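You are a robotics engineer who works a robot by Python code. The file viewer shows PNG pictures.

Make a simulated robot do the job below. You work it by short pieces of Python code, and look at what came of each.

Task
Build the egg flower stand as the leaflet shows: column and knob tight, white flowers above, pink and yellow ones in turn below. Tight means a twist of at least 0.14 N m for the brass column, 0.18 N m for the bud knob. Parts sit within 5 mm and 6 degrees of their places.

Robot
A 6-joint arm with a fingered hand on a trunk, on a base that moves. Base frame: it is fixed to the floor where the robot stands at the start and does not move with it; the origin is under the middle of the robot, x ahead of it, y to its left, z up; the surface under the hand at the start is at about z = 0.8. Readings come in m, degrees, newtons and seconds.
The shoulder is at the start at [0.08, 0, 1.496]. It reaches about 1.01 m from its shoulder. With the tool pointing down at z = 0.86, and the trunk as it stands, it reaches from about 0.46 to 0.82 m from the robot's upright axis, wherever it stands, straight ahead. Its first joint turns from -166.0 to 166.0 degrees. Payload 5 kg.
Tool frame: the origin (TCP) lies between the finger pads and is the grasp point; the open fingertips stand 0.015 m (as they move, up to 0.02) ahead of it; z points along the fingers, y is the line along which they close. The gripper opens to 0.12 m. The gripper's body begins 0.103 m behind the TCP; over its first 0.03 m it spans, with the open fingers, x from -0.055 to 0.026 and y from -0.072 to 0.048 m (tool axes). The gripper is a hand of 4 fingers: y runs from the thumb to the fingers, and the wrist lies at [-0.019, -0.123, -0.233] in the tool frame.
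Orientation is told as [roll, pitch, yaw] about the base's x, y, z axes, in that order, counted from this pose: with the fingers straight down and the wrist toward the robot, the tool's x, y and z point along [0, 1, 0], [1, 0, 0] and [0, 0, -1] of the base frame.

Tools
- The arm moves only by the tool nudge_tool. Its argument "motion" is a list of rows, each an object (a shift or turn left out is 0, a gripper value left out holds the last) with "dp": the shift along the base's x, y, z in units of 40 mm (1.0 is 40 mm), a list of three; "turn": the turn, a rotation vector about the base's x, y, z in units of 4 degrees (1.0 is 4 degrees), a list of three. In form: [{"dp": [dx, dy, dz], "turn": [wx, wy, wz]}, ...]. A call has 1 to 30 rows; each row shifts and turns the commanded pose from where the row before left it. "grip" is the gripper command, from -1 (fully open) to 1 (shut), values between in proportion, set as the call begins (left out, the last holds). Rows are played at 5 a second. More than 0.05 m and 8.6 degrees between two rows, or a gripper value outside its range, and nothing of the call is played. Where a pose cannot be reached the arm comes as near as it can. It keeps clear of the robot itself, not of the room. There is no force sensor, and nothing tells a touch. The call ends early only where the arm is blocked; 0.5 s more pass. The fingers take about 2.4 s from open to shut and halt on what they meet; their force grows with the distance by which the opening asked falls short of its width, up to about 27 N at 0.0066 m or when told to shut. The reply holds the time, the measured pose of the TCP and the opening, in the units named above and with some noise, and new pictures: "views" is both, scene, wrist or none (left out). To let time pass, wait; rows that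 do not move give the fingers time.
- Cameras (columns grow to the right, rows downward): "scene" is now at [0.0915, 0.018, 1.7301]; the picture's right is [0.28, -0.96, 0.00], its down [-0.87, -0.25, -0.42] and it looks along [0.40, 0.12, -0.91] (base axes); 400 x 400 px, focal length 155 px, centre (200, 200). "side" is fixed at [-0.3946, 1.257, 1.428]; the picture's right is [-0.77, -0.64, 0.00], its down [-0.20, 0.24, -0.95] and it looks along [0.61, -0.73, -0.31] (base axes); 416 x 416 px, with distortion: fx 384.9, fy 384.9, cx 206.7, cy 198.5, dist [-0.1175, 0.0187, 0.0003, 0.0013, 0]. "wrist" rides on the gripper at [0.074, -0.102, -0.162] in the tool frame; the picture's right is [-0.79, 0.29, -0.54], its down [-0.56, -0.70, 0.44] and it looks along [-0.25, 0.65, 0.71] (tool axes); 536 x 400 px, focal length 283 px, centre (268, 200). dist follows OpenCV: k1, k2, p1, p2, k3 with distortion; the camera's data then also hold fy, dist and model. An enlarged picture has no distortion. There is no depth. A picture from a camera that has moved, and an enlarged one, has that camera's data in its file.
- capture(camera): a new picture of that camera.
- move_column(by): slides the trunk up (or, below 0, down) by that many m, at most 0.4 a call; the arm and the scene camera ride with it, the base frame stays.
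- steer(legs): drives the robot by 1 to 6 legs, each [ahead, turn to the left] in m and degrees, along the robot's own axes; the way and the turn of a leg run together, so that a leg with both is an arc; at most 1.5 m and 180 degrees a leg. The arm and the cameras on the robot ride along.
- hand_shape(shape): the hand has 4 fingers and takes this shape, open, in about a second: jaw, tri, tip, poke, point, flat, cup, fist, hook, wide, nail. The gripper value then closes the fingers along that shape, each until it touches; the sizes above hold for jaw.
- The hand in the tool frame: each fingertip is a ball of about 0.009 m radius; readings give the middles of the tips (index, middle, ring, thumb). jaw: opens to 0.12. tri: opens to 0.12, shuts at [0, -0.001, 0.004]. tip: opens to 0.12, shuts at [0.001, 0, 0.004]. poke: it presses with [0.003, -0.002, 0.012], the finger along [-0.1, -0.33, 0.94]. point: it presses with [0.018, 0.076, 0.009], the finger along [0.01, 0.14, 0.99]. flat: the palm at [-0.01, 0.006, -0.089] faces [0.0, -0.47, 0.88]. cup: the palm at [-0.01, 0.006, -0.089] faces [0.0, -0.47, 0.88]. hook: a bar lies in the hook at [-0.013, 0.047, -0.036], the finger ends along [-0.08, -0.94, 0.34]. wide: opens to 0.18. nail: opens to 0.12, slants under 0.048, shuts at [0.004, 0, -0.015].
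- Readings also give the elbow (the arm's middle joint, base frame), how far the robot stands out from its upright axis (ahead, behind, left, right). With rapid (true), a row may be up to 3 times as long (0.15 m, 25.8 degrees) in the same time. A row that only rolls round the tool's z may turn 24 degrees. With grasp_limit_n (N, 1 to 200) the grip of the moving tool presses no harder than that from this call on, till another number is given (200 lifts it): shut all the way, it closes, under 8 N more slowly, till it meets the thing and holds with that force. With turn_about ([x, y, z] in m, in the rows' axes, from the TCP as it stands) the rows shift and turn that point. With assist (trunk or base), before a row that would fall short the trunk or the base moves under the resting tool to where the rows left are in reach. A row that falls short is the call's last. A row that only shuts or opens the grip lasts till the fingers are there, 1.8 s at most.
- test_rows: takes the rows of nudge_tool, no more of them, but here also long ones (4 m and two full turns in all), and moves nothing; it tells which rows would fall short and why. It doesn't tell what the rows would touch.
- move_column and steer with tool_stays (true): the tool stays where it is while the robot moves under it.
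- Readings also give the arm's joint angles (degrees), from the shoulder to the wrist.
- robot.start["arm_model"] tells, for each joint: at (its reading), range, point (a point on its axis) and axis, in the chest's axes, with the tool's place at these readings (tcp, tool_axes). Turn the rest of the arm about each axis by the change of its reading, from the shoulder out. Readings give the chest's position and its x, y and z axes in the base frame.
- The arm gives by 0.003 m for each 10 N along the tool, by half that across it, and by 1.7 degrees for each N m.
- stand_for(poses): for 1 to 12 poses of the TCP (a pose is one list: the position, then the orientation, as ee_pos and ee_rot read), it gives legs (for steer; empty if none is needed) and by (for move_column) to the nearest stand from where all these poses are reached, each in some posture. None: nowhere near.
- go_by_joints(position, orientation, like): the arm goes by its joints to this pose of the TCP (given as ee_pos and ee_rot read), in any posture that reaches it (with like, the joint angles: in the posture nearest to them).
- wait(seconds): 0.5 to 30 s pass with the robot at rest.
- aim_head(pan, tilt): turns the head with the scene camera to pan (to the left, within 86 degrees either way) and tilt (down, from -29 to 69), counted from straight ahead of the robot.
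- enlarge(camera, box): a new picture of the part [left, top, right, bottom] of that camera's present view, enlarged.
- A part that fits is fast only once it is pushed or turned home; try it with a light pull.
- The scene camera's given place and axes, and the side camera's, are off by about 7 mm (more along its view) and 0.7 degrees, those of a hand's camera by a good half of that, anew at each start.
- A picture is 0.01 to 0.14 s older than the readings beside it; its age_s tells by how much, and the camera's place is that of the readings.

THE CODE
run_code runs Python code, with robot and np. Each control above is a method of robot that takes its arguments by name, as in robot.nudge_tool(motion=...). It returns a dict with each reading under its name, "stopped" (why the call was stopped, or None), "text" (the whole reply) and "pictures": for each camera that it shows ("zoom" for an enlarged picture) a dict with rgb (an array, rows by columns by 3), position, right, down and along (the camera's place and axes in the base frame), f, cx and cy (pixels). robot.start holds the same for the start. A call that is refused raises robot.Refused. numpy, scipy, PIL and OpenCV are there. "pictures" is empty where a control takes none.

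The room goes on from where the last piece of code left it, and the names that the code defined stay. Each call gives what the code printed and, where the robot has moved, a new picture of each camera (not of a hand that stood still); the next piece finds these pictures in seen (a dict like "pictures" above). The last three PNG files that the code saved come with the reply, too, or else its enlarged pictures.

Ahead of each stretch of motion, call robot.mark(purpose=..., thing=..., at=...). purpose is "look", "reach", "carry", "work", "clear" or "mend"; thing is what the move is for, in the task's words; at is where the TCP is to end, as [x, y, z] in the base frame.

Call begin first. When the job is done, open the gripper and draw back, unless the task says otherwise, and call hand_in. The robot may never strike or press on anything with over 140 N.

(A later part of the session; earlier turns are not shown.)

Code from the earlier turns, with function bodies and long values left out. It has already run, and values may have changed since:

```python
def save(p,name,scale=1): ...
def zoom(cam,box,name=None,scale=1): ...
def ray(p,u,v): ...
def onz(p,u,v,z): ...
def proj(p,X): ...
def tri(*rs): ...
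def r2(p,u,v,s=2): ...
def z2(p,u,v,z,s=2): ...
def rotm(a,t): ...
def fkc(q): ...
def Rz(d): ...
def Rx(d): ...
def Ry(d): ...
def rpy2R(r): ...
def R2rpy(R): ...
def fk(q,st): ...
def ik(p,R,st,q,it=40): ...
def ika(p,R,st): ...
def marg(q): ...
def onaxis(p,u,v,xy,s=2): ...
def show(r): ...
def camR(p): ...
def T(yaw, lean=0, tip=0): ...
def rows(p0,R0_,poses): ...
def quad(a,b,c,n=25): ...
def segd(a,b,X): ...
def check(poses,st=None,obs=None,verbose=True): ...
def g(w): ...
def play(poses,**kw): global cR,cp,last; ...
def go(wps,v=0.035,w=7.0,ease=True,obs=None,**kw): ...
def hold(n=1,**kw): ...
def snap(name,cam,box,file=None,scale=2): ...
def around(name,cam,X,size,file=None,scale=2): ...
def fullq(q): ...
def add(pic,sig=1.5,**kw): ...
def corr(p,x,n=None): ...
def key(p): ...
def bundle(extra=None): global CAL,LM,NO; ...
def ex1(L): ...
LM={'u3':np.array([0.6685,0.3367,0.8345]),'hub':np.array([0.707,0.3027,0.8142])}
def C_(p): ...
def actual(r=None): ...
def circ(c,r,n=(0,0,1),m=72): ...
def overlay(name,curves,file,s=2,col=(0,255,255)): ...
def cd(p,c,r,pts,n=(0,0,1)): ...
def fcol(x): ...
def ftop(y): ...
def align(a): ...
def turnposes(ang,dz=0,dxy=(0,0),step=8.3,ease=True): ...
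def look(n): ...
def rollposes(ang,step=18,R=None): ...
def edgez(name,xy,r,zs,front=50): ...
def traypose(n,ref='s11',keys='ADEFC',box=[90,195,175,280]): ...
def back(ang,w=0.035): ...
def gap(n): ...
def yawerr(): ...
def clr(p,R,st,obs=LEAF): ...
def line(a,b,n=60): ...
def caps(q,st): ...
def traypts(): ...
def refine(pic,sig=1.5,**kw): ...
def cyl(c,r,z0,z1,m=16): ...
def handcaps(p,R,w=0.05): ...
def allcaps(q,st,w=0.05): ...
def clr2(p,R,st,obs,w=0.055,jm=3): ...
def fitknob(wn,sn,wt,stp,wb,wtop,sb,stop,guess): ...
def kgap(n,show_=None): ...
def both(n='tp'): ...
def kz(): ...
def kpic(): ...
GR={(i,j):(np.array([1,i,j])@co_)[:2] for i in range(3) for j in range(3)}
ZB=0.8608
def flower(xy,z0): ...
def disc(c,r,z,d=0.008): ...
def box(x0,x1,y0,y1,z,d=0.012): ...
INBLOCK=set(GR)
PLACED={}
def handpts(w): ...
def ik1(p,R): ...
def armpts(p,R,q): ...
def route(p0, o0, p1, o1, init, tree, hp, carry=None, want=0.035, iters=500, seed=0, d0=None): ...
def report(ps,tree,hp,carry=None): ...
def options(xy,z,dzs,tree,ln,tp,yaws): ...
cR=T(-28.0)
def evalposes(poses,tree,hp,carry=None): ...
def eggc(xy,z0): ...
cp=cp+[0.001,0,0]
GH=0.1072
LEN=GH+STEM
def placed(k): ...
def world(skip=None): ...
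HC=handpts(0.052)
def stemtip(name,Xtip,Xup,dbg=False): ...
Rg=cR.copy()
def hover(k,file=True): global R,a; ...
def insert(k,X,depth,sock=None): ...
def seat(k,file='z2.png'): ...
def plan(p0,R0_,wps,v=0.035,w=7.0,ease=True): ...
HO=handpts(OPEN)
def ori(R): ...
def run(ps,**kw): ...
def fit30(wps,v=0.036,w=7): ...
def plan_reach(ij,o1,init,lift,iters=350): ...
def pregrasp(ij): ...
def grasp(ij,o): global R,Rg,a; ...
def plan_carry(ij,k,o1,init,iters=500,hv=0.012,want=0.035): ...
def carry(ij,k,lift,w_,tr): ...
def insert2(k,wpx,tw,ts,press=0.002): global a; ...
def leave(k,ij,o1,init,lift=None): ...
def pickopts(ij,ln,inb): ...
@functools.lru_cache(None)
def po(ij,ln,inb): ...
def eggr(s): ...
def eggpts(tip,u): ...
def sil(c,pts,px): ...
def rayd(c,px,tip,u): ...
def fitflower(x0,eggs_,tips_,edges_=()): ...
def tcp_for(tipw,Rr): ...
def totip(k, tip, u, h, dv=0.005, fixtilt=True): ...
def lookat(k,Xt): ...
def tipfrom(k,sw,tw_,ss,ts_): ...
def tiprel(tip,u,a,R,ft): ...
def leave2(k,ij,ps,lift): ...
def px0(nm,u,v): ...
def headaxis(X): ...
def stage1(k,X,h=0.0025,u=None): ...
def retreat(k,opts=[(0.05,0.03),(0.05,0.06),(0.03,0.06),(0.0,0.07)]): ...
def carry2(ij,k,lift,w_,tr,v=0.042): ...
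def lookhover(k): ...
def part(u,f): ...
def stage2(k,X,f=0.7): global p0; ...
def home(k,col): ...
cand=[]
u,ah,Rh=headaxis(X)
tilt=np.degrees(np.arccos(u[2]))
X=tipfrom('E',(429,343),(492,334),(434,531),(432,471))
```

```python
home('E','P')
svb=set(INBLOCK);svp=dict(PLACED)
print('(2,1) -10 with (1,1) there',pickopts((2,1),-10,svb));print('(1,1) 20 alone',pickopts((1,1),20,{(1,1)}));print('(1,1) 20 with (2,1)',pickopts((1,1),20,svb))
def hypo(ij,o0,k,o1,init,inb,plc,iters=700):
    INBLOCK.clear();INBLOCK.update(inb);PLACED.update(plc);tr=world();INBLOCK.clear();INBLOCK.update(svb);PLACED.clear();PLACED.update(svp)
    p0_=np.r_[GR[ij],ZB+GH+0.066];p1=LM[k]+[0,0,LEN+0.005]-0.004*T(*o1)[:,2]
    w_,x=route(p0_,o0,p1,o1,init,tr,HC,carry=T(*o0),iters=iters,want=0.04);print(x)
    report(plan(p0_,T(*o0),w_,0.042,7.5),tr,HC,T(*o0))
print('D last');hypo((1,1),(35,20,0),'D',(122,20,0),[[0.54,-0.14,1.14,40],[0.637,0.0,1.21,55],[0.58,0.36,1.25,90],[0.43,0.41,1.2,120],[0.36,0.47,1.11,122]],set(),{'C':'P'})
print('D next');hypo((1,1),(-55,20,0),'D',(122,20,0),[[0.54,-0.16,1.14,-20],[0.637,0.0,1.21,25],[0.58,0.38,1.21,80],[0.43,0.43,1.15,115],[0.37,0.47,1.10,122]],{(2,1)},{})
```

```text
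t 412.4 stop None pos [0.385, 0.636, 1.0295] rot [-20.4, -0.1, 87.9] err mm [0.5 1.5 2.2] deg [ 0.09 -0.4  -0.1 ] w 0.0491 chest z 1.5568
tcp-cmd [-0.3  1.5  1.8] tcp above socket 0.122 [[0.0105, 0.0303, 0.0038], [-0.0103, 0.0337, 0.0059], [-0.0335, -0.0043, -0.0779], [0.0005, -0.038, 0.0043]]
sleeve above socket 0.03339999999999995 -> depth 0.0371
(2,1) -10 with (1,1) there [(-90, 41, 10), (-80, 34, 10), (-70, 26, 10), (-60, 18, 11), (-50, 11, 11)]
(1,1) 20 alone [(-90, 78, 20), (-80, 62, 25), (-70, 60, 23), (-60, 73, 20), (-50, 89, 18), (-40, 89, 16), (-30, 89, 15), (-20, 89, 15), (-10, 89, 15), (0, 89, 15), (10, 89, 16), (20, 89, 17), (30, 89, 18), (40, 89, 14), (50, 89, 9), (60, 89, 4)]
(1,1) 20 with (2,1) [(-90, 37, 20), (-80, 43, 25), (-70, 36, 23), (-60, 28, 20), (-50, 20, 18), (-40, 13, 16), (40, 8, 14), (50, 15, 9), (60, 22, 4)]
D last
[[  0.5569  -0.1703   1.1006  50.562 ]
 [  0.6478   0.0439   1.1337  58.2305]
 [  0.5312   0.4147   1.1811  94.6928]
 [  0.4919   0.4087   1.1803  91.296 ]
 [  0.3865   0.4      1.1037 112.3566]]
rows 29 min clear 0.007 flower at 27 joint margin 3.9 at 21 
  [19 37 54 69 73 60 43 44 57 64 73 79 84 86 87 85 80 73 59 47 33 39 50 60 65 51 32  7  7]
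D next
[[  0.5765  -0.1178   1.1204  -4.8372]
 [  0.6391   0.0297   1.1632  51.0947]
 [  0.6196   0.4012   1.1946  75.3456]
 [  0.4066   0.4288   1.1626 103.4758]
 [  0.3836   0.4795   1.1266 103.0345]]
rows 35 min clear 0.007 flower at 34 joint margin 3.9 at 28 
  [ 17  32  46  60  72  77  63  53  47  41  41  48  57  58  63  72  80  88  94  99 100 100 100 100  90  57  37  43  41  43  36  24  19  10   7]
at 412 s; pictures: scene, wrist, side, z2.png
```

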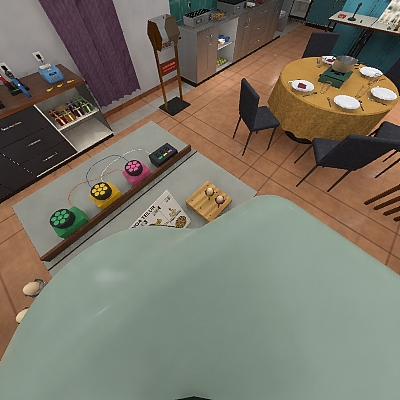

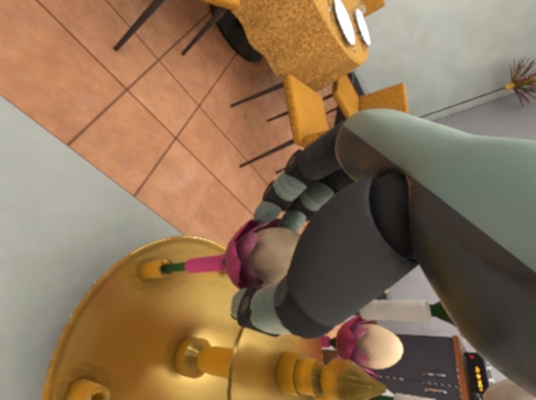

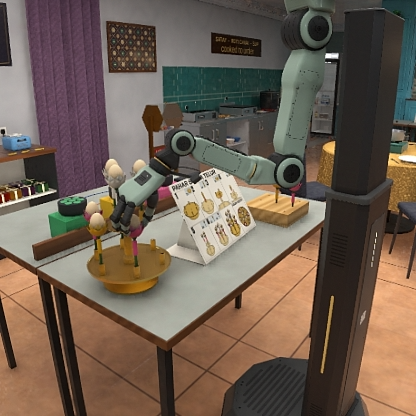

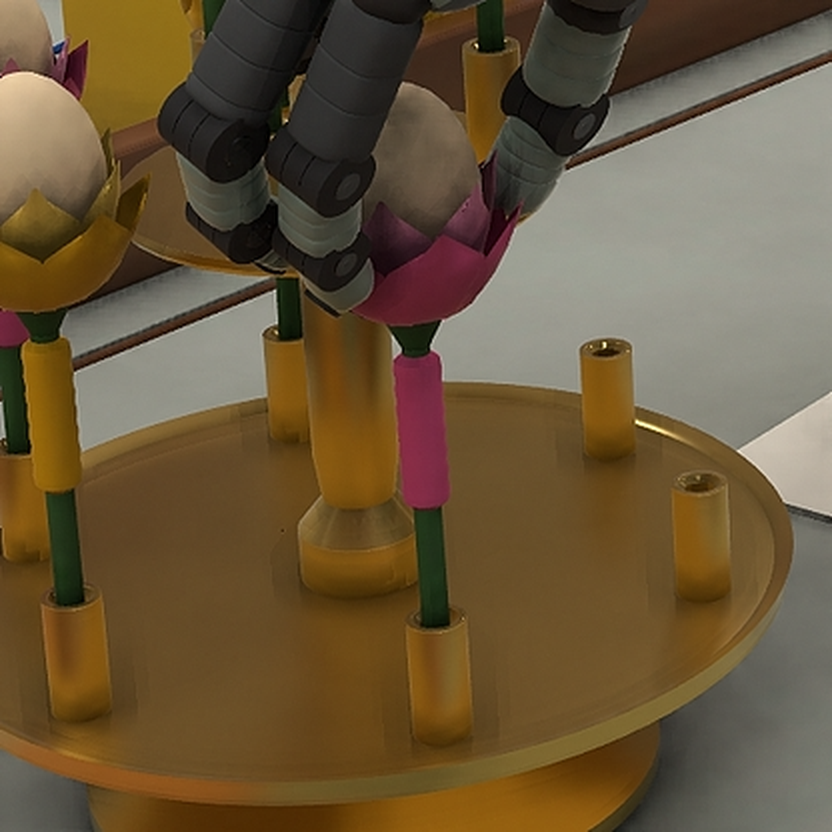

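```python
lift=[(cp-0.03*cR[:,2],cR),(cp-0.064*cR[:,2],cR)]
o1=(52,20,0);cand=[]
for init in ([[0.36,0.53,1.13,100],[0.43,0.43,1.16,100],[0.56,0.25,1.16,75],[0.56,-0.05,1.13,55],[0.47,-0.2,1.08,52]],):
    cand.append(plan_reach((1,1),o1,init,lift,iters=900))
tr=world((1,1));report([(np.r_[GR[(1,1)],ZB+GH+dz],T(*o1)) for dz in (0.062,0.04,0.02,0)],tr,HO)
```

```text
[[  0.3453   0.5483   1.1346  95.9011]
 [  0.3772   0.4545   1.1336 100.7251]
 [  0.4887   0.1988   1.1159  73.305 ]
 [  0.48    -0.0484   1.0982  51.4633]
 [  0.4472  -0.1876   1.0689  51.0126]]
rows 27 min clear 0.005 i1 at 0 joint margin 4.1 at 8 
  [ 5 30 41 53 57 50 46 49 62 83 68 56 49 44 42 42 42 43 45 48 53 66 86 61 42 34 31]
rows 4 min clear 0.017 t2 at 3 joint margin 8.0 at 0 
  [48 35 24 16]
at 412 s; pictures: none, as the robot has not moved
```

```python
leave2('E',(1,1),cand[0][0],lift)
```

```text
t 413.9 stop None pos [0.3836, 0.6355, 1.0282] rot [-20.4, -0.1, 87.9] err mm [-0.9  1.   0.9] deg [ 0.09 -0.4  -0.1 ] w 0.0715 chest z 1.5568
t 419.8 stop None pos [0.4292, -0.2413, 1.0314] rot [-20.4, -0.1, 52.0] err mm [-0.5  1.3  1.4] deg [-0.17 -0.38 -0.  ] w 0.0715 chest z 1.5568
tcp-cmd [-1.1  1.4  1.3]
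at 420 s; pictures: scene, wrist, side, z1.png, z2.png
```

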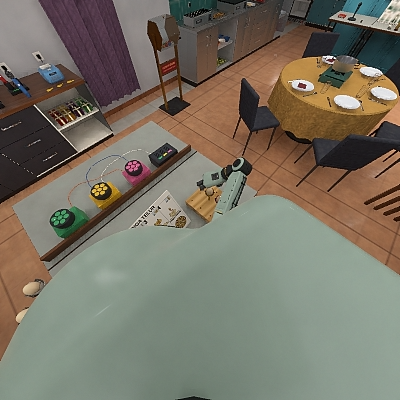

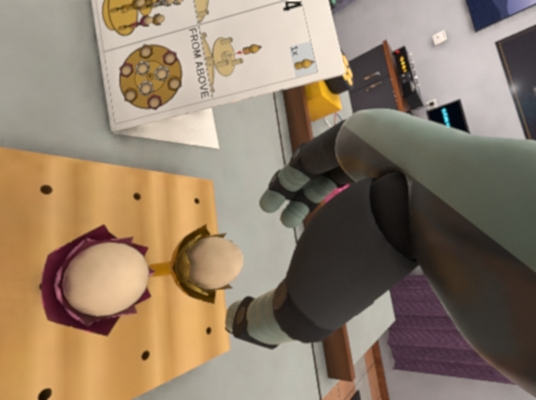

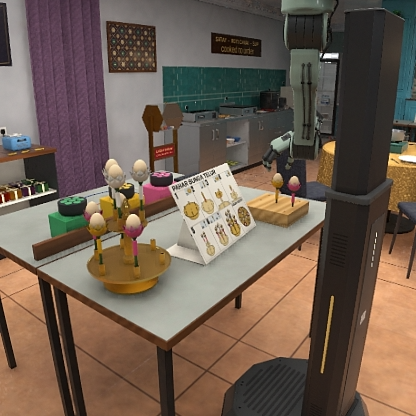

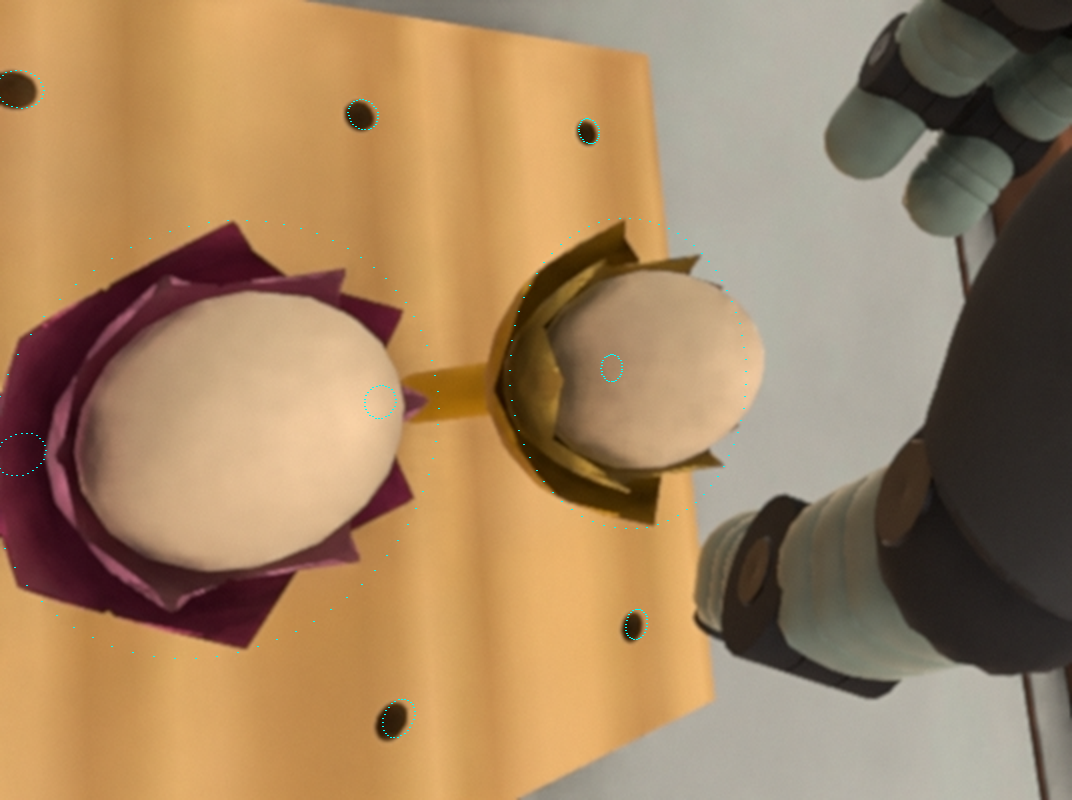

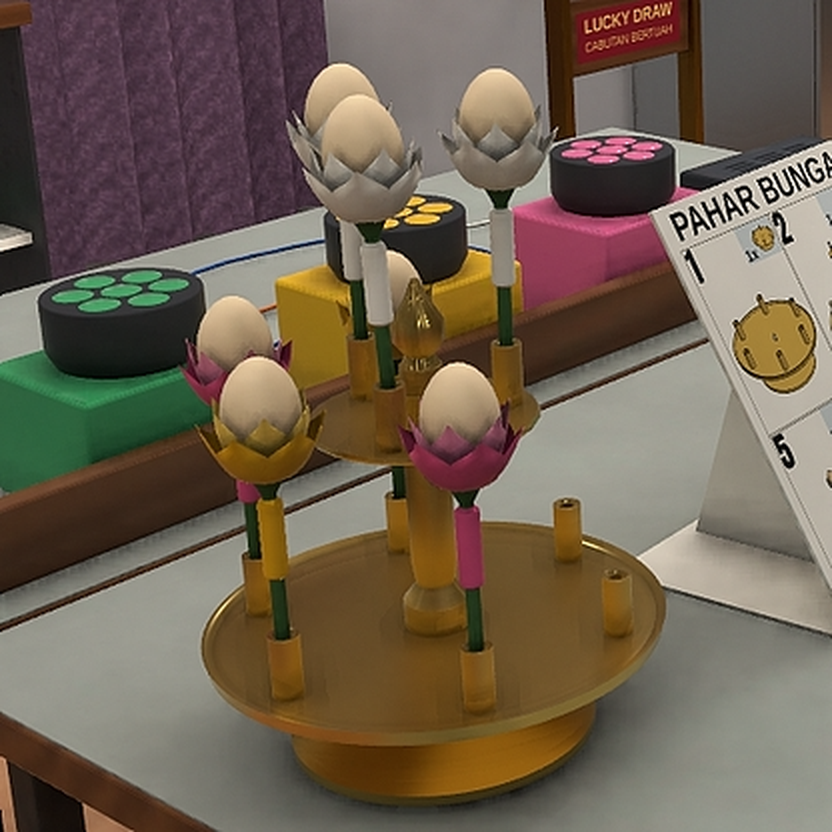

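```python
grasp((1,1),o1)
lift,w_,tr=plan_carry((1,1),'D',(122,20,0),[[0.55,-0.17,1.11,52],[0.645,0.03,1.15,60],[0.59,0.38,1.18,85],[0.45,0.435,1.16,110],[0.385,0.47,1.11,118]],iters=1000,want=0.042,hv=0.009)
ps=plan(lift[-1][0],lift[-1][1],w_,0.042,7.5);report(ps,tr,HC,Rg)
```

```text
n 5 clear (np.float64(0.142), 4, 'fing') margin 9.0 last q [  70.   21.   75.   42. -100. -122.]
t 421.3 stop None pos [0.4277, -0.2423, 0.9681] rot [-20.4, -0.2, 52.0] err mm [-0.9 -0.6  0.3] deg [-0.09 -0.44 -0.  ] w 0.0715 chest z 1.5568
t 422.6 stop None pos [0.4279, -0.2422, 0.9682] rot [-20.4, -0.2, 52.1] err mm [-0.7 -0.5  0.4] deg [-0.09 -0.44  0.1 ] w 0.0517 chest z 1.5568
t 423.5 stop None pos [0.428, -0.2424, 0.9682] rot [-20.4, -0.2, 52.1] err mm [-0.6 -0.7  0.4] deg [-0.09 -0.44  0.1 ] w 0.0489 chest z 1.5568
tcp-cmd [-1.1 -0.4  0.4] [[0.011, 0.0292, 0.005], [-0.0113, 0.0324, 0.0053], [-0.0334, -0.0065, -0.0746], [0.001, -0.0385, 0.0036]]
[[  0.552   -0.1665   1.1009  57.635 ]
 [  0.6429   0.0603   1.1841  57.6466]
 [  0.6203   0.4035   1.1872  91.2736]
 [  0.4031   0.4278   1.1615  99.2543]
 [  0.3886   0.47     1.1131 118.    ]]
rows 30 min clear 0.007 flower at 29 joint margin 4.0 at 24 
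  [ 17  34  51  68  70  64  48  43  60  68  79  87  93  98 100 100 100 100 100  90  57  39  41  40  45  44  38  26  11   7]
at 423 s; pictures: scene, wrist, side, z1.png
```

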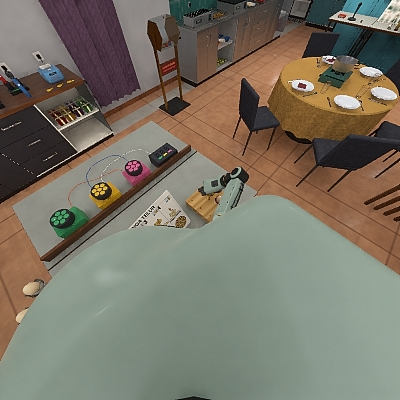

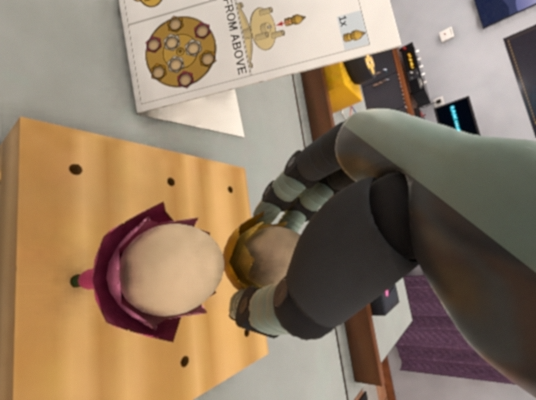

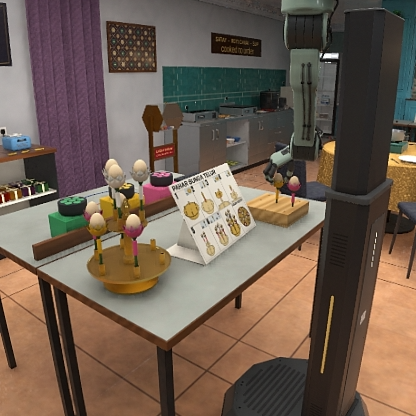

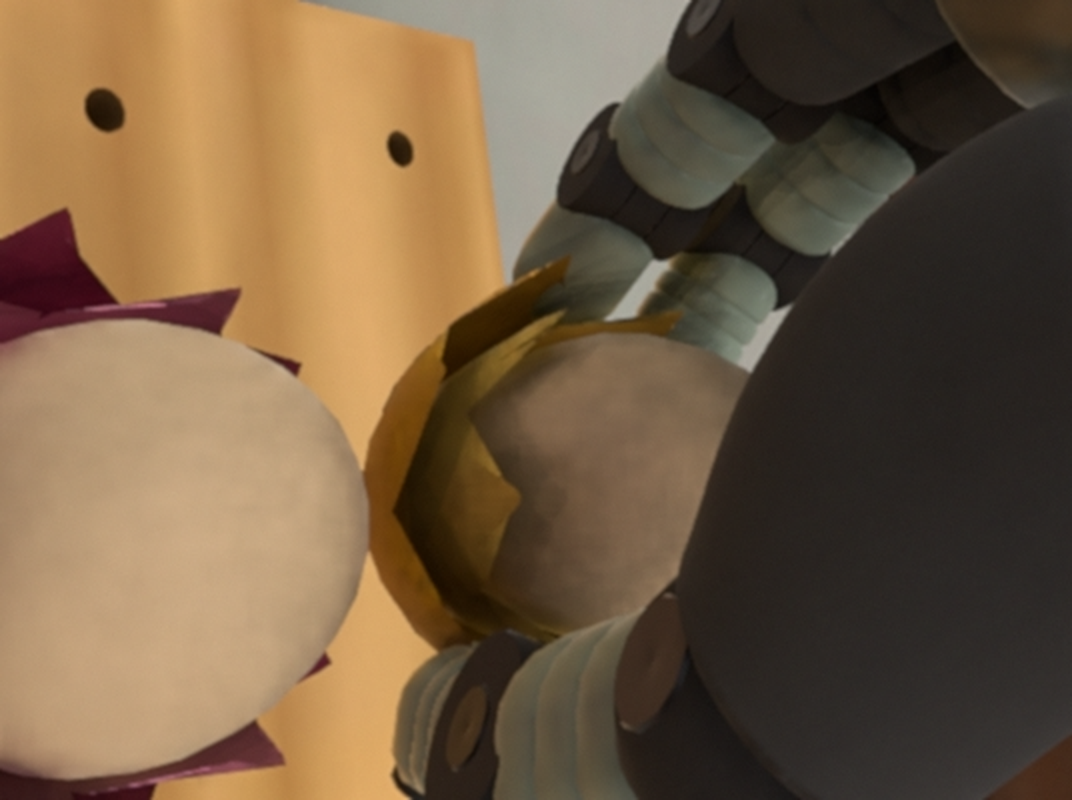

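```python
carry2((1,1),'D',lift,w_,tr,v=0.042)
```

```text
rows 30 min clear 0.007 flower at 29 joint margin 4.0 at 24 
  [ 17  34  51  68  70  64  48  43  60  68  79  87  93  98 100 100 100 100 100  90  57  39  41  40  45  44  38  26  11   7]
t 425.0 stop None pos [0.4274, -0.2413, 1.0361] rot [-20.4, -0.1, 52.0] err mm [-1.2  0.4  2.3] deg [-0.17 -0.38 -0.  ] w 0.0495 chest z 1.5568
t 431.4 stop None pos [0.3865, 0.5275, 1.0769] rot [-20.0, 0.0, 122.0] err mm [-1.3  0.2  0.8] deg [ 0. -0.  0.] w 0.0495 chest z 1.5568
t 431.6 stop None pos [0.387, 0.5276, 1.0766] rot [-20.0, -0.1, 122.0] err mm [-0.8  0.3  0.5] deg [0.08 0.05 0.  ] w 0.0495 chest z 1.5568
[[0.011, 0.0292, 0.005], [-0.0115, 0.0331, 0.0033], [-0.033, -0.0052, -0.0784], [0.001, -0.0385, 0.0036]]
wh socket [455.2 349.6] tip [567.1 315.5]
sh socket [420.3 537.6] tip [413.7 450.4]
at 432 s; pictures: scene, wrist, side, z1.png, z2.png
```

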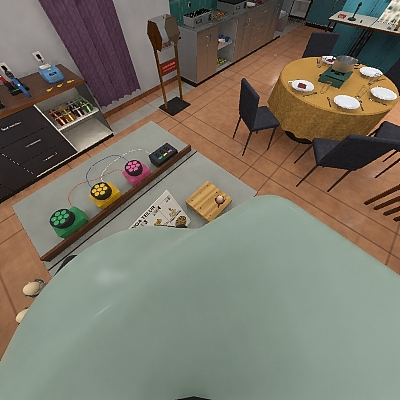

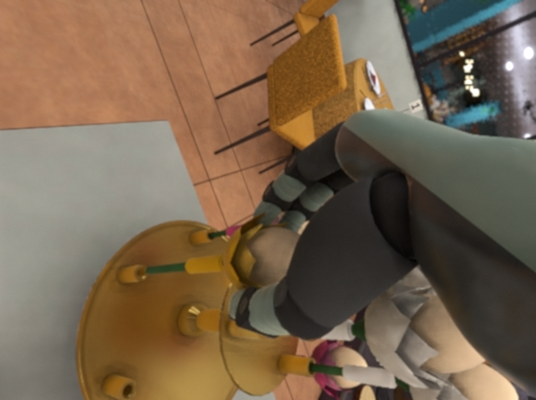

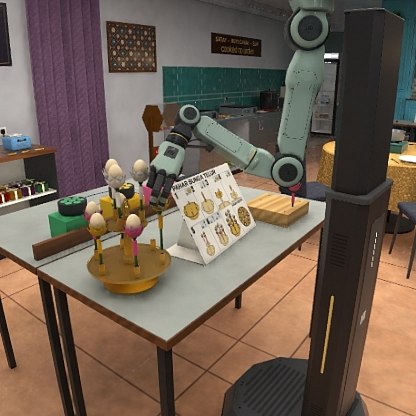

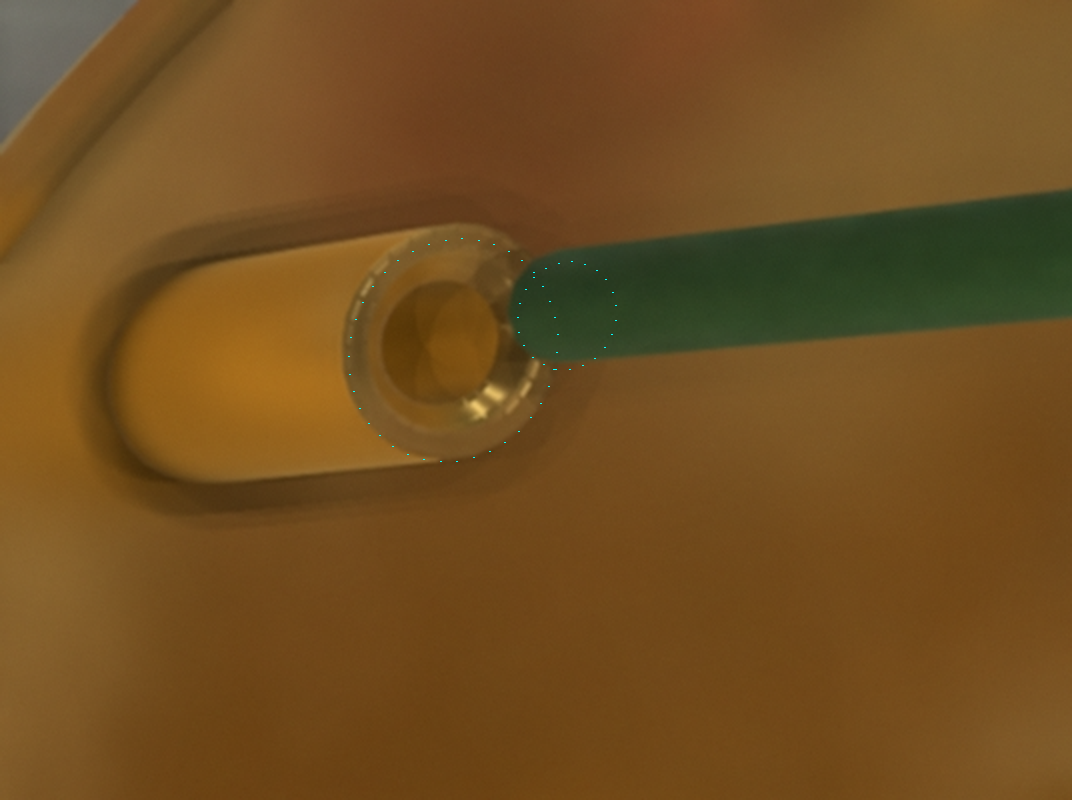

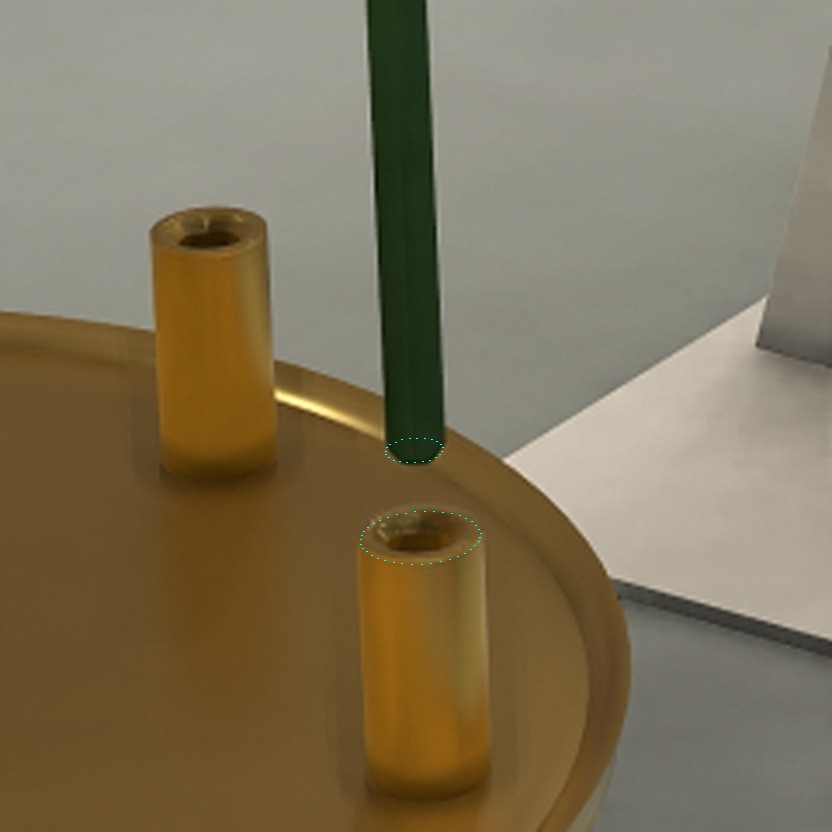

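```python
X=tipfrom('D',(449.5,342),(561,305),(420.5,537),(415,446))
u,ah,Rh=headaxis(X);tilt=np.degrees(np.arccos(u[2]))
stage1('D',X,h=0.002,u=part(u,0.0 if tilt<1.3 else 1.0))
```

```text
refine [ 0.0003  0.0004  0.     -0.0281  0.0209 -0.018 ] [0. 0.]
refine [-0.     -0.0001  0.      0.0311 -0.0042  0.0042] [-0. -0.]
tip-socket [-1.15  1.28 11.84] [0.0001, 0.0001]
tip in tool [ 54.1  -0.5 148.3] grip along 154.1 tilt [ 0.75 -0.57] tcp(pic)-cmd [-0.7  2.1  0.7]
tip in tool [ 54.1  -0.5 148.3] grip along 154.1 tilt [ 0.75 -0.57] tcp(pic)-cmd [-0.7  2.1  0.7]
t 432.6 stop None pos [0.3883, 0.5271, 1.0681] rot [-20.0, -0.1, 122.0] err mm [-0.5  0.5  1.6] deg [0.08 0.05 0.  ] w 0.0494 chest z 1.5568
[[0.011, 0.0292, 0.005], [-0.0115, 0.0331, 0.0033], [-0.033, -0.0052, -0.0784], [0.001, -0.0385, 0.0036]]
wh socket [456.4 322.7] tip [493.9 317.6]
sh socket [420.3 506.5] tip [419.  473.9]
at 433 s; pictures: scene, wrist, side, z1.png, z2.png
```

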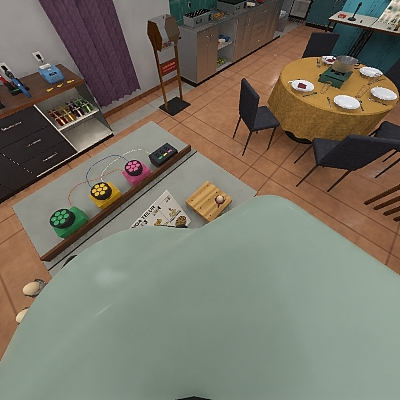

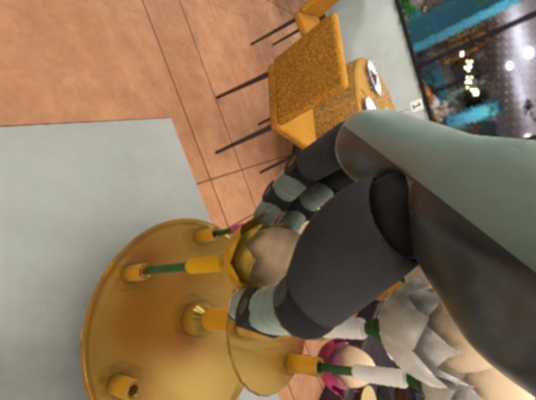

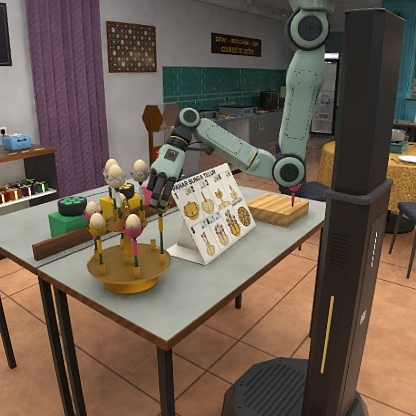

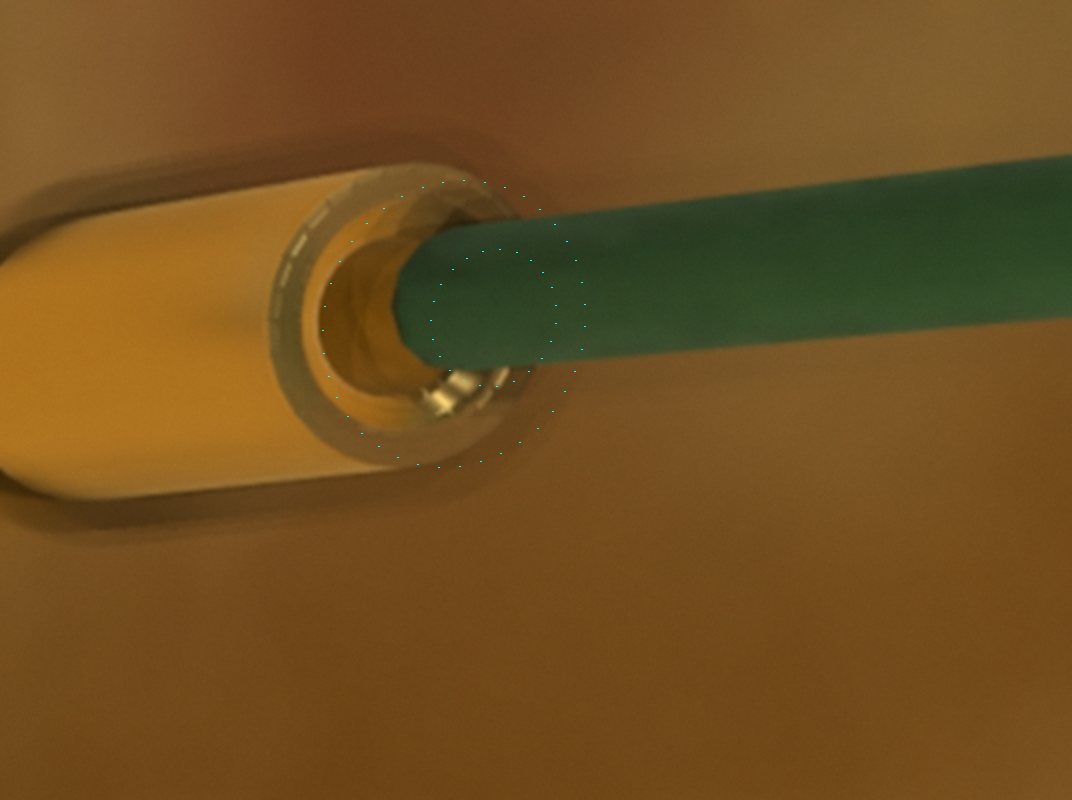

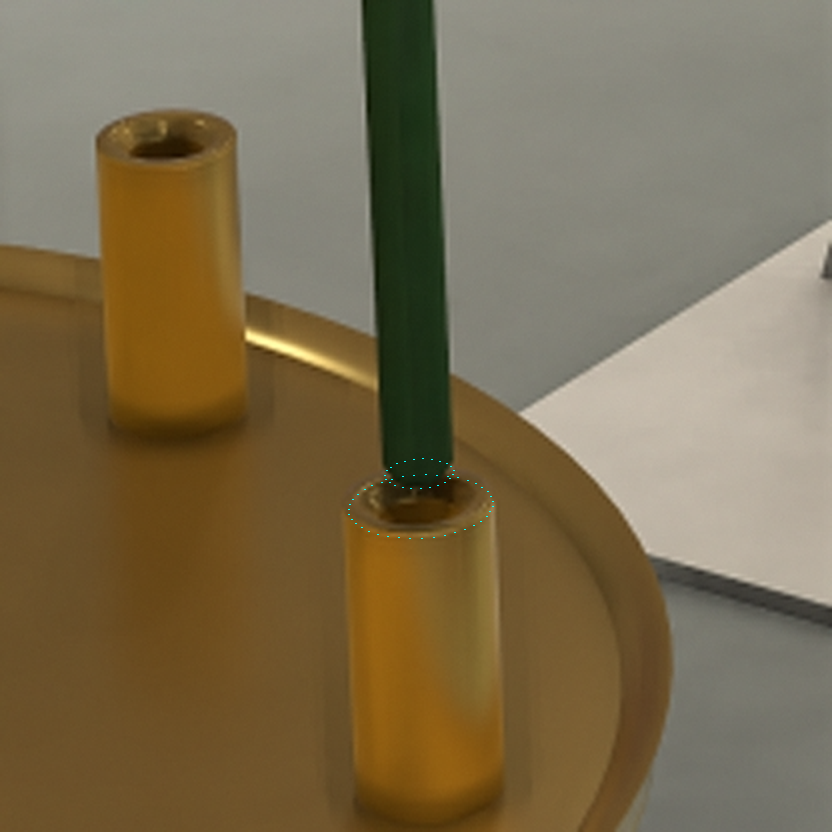

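```python
X=tipfrom('D',(406,315),(457,298),(420.3,506.5),(419,468))
stage2('D',X)
```

```text
refine [ 0.0017  0.0005  0.0006 -0.0219  0.1449 -0.0464] [0.1 0. ]
refine [-0.     -0.0001  0.      0.0311 -0.004   0.0041] [-0. -0.]
tip-socket [-0.47  0.41  2.7 ] [0.0, 0.0]
t 434.1 stop None pos [0.3877, 0.526, 1.0594] rot [-20.0, -0.1, 122.0] err mm [-1.4 -0.3  1.1] deg [0.08 0.05 0.  ] w 0.0492 chest z 1.5568
[[0.011, 0.0292, 0.005], [-0.0115, 0.0331, 0.0033], [-0.033, -0.0052, -0.0784], [0.001, -0.0385, 0.0036]]
wh socket [452.5 333. ] tip [452.5 333. ]
sh socket [420.3 506.5] tip [420.3 506.5]
at 434 s; pictures: scene, wrist, side, z1.png, z2.png
```

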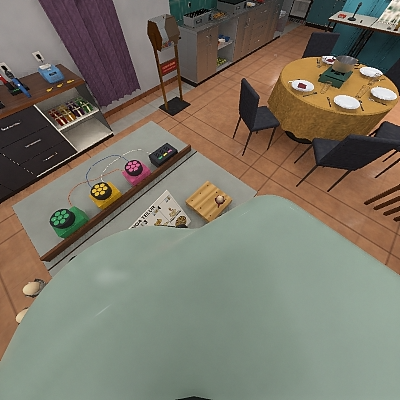

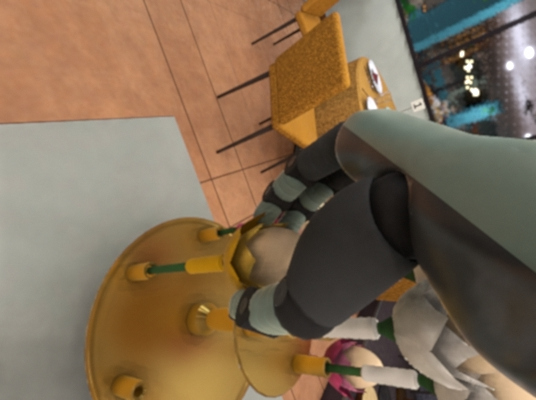

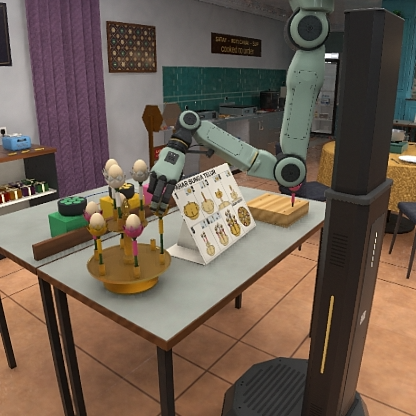

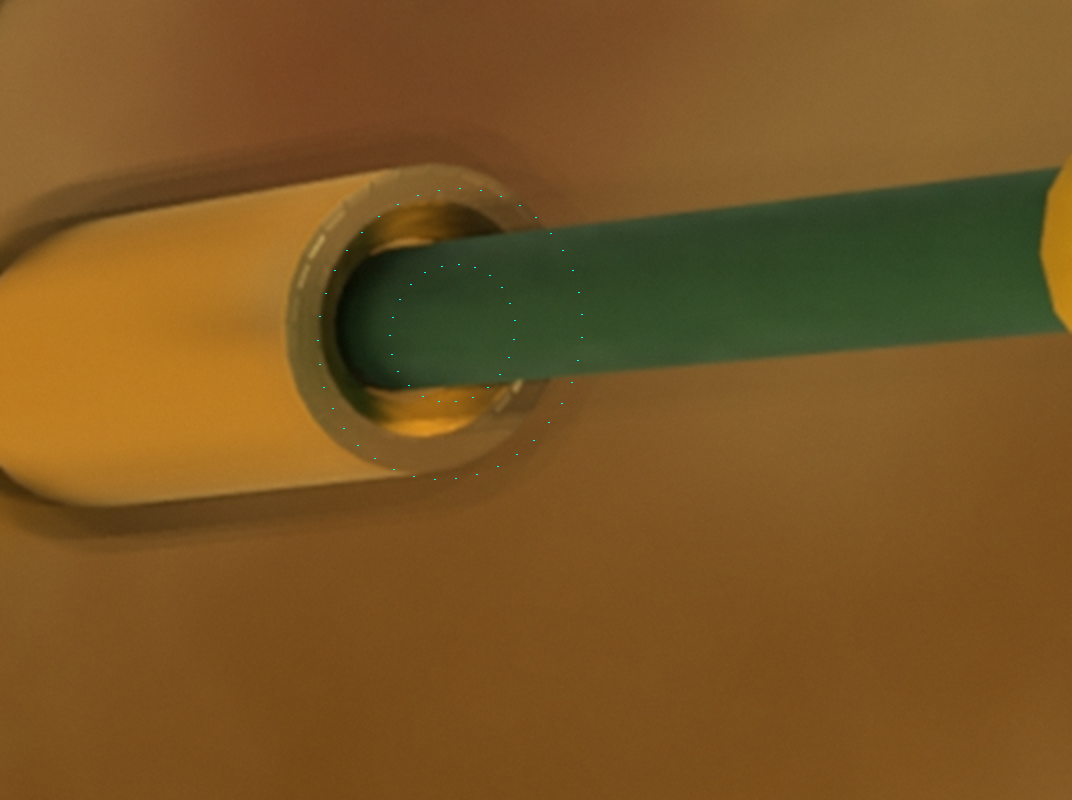

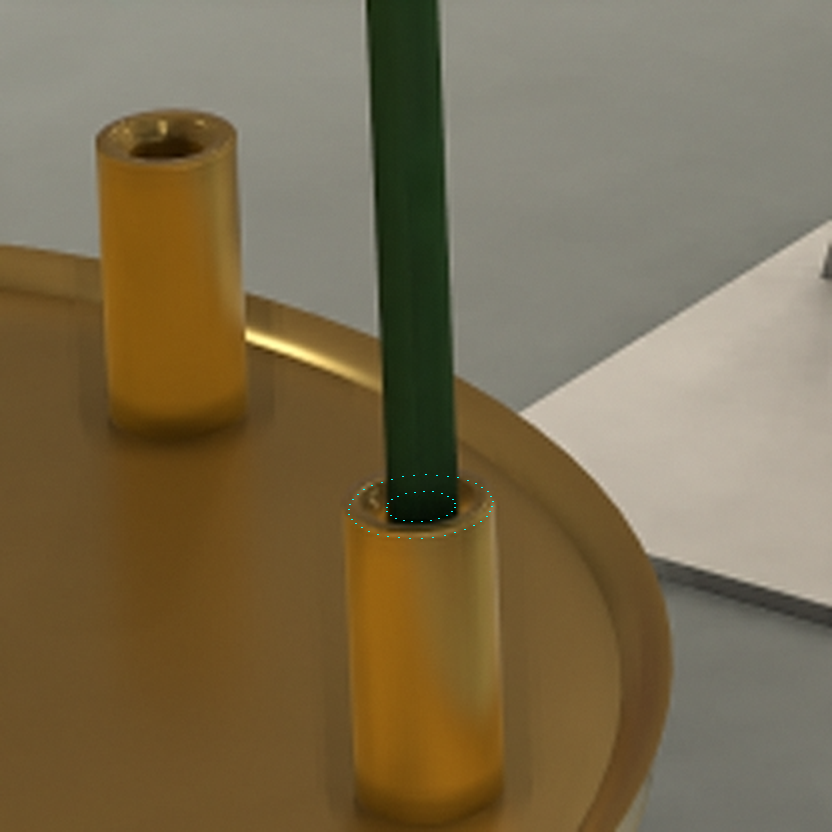

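```python
home('D','Y')
lift=[(cp-0.03*cR[:,2],cR),(cp-0.064*cR[:,2],cR)]
o1=(-5,-10,0)
ps,d,m=plan_reach((2,1),o1,[[0.40,0.43,1.13,110],[0.52,0.25,1.15,75],[0.52,-0.02,1.13,30],[0.41,-0.19,1.08,0]],lift,iters=900)
print(options(LM['C'][:2],LM['C'][2]+0.122,[0,0.026,0.052],world(),-10,0,range(-30,50,5)))
print(options(LM['C'][:2],LM['C'][2]+0.122,[0,0.026,0.052],world(),-14,0,range(-30,50,5)))
```

```text
t 435.8 stop None pos [0.3876, 0.5279, 1.0293] rot [-20.0, -0.1, 122.0] err mm [-1.5  1.6  1.7] deg [0.08 0.05 0.  ] w 0.0496 chest z 1.5568
tcp-cmd [-1.7  0.9  1.3] tcp above socket 0.1218 [[0.011, 0.0292, 0.005], [-0.0115, 0.0331, 0.0033], [-0.033, -0.0052, -0.0784], [0.001, -0.0385, 0.0036]]
sleeve above socket 0.03339999999999995 -> depth 0.0371
[[  0.3579   0.4719   1.1083 112.945 ]
 [  0.4154   0.3269   1.1243  76.8661]
 [  0.4415   0.0839   1.0917  32.0217]
 [  0.388   -0.1224   1.0538   1.4399]]
rows 26 min clear 0.003 i1 at 0 joint margin 3.8 at 11 
  [  3  28  39  46  55  64  68  84  84  78  73  68  63  59  58  56  60  69  79  92 100  96  66  42  34  32]
[(-30, 5, 10), (-25, 8, 13), (-20, 12, 12), (-15, 16, 11), (-10, 19, 11), (-5, 22, 10), (0, 18, 9), (5, 16, 9), (10, 14, 9), (15, 12, 9), (20, 11, 9), (25, 11, 9), (30, 12, 10), (35, 11, 11), (40, 10, 12), (45, 9, 14)]
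[(-30, 9, 12), (-25, 13, 11), (-20, 17, 10), (-15, 19, 9), (-10, 21, 9), (-5, 23, 8), (0, 19, 8), (5, 17, 7), (10, 15, 7), (15, 13, 8), (20, 12, 8), (25, 12, 9), (30, 12, 10), (35, 11, 11), (40, 9, 13), (45, 9, 15)]
at 436 s; pictures: scene, wrist, side, z2.png
```

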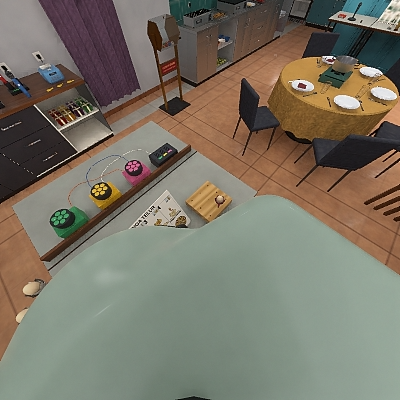

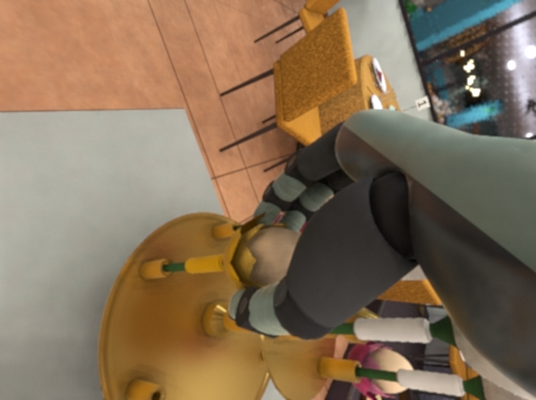

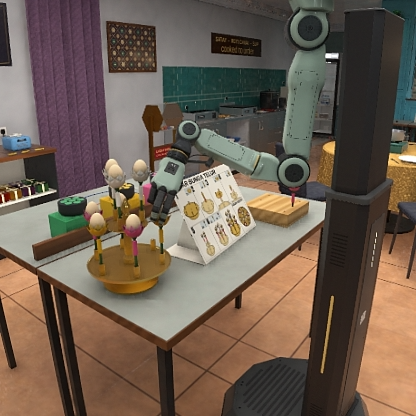

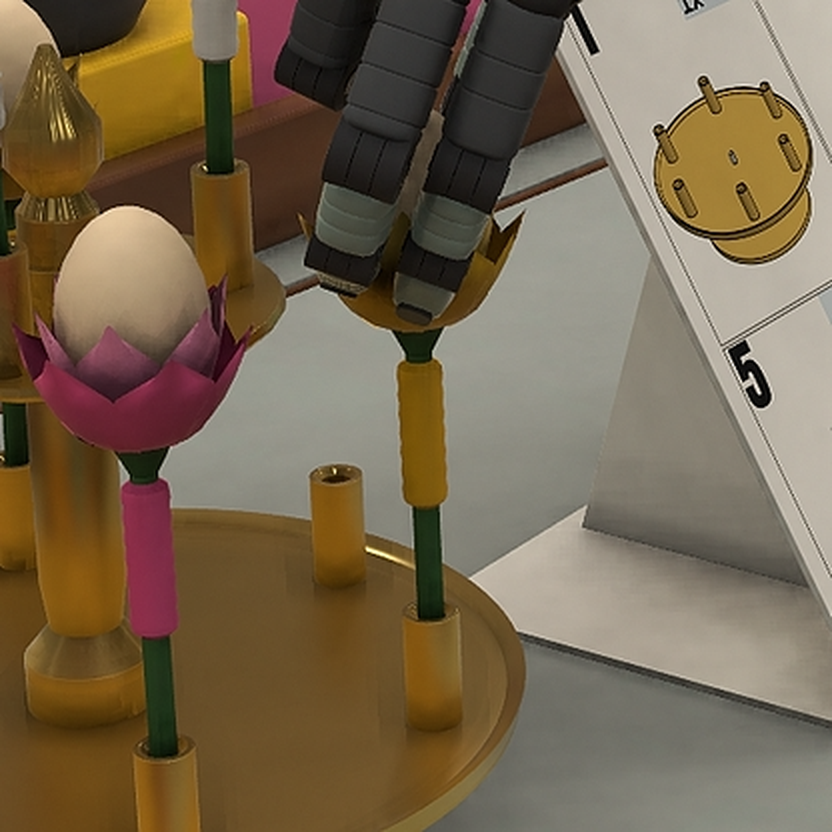

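```python
leave2('D',(2,1),ps,lift)
```

```text
t 437.2 stop None pos [0.3876, 0.528, 1.0296] rot [-20.0, -0.1, 122.0] err mm [-1.5  1.7  2. ] deg [0.08 0.05 0.  ] w 0.0726 chest z 1.5568
t 442.9 stop None pos [0.3467, -0.2455, 1.0299] rot [9.7, -0.2, -5.1] err mm [-0.9  0.5 -0.1] deg [-0.32 -0.17 -0.1 ] w 0.0725 chest z 1.5568
tcp-cmd [-1.7  0.1  0.4]
at 443 s; pictures: scene, wrist, side, z1.png, z2.png
```

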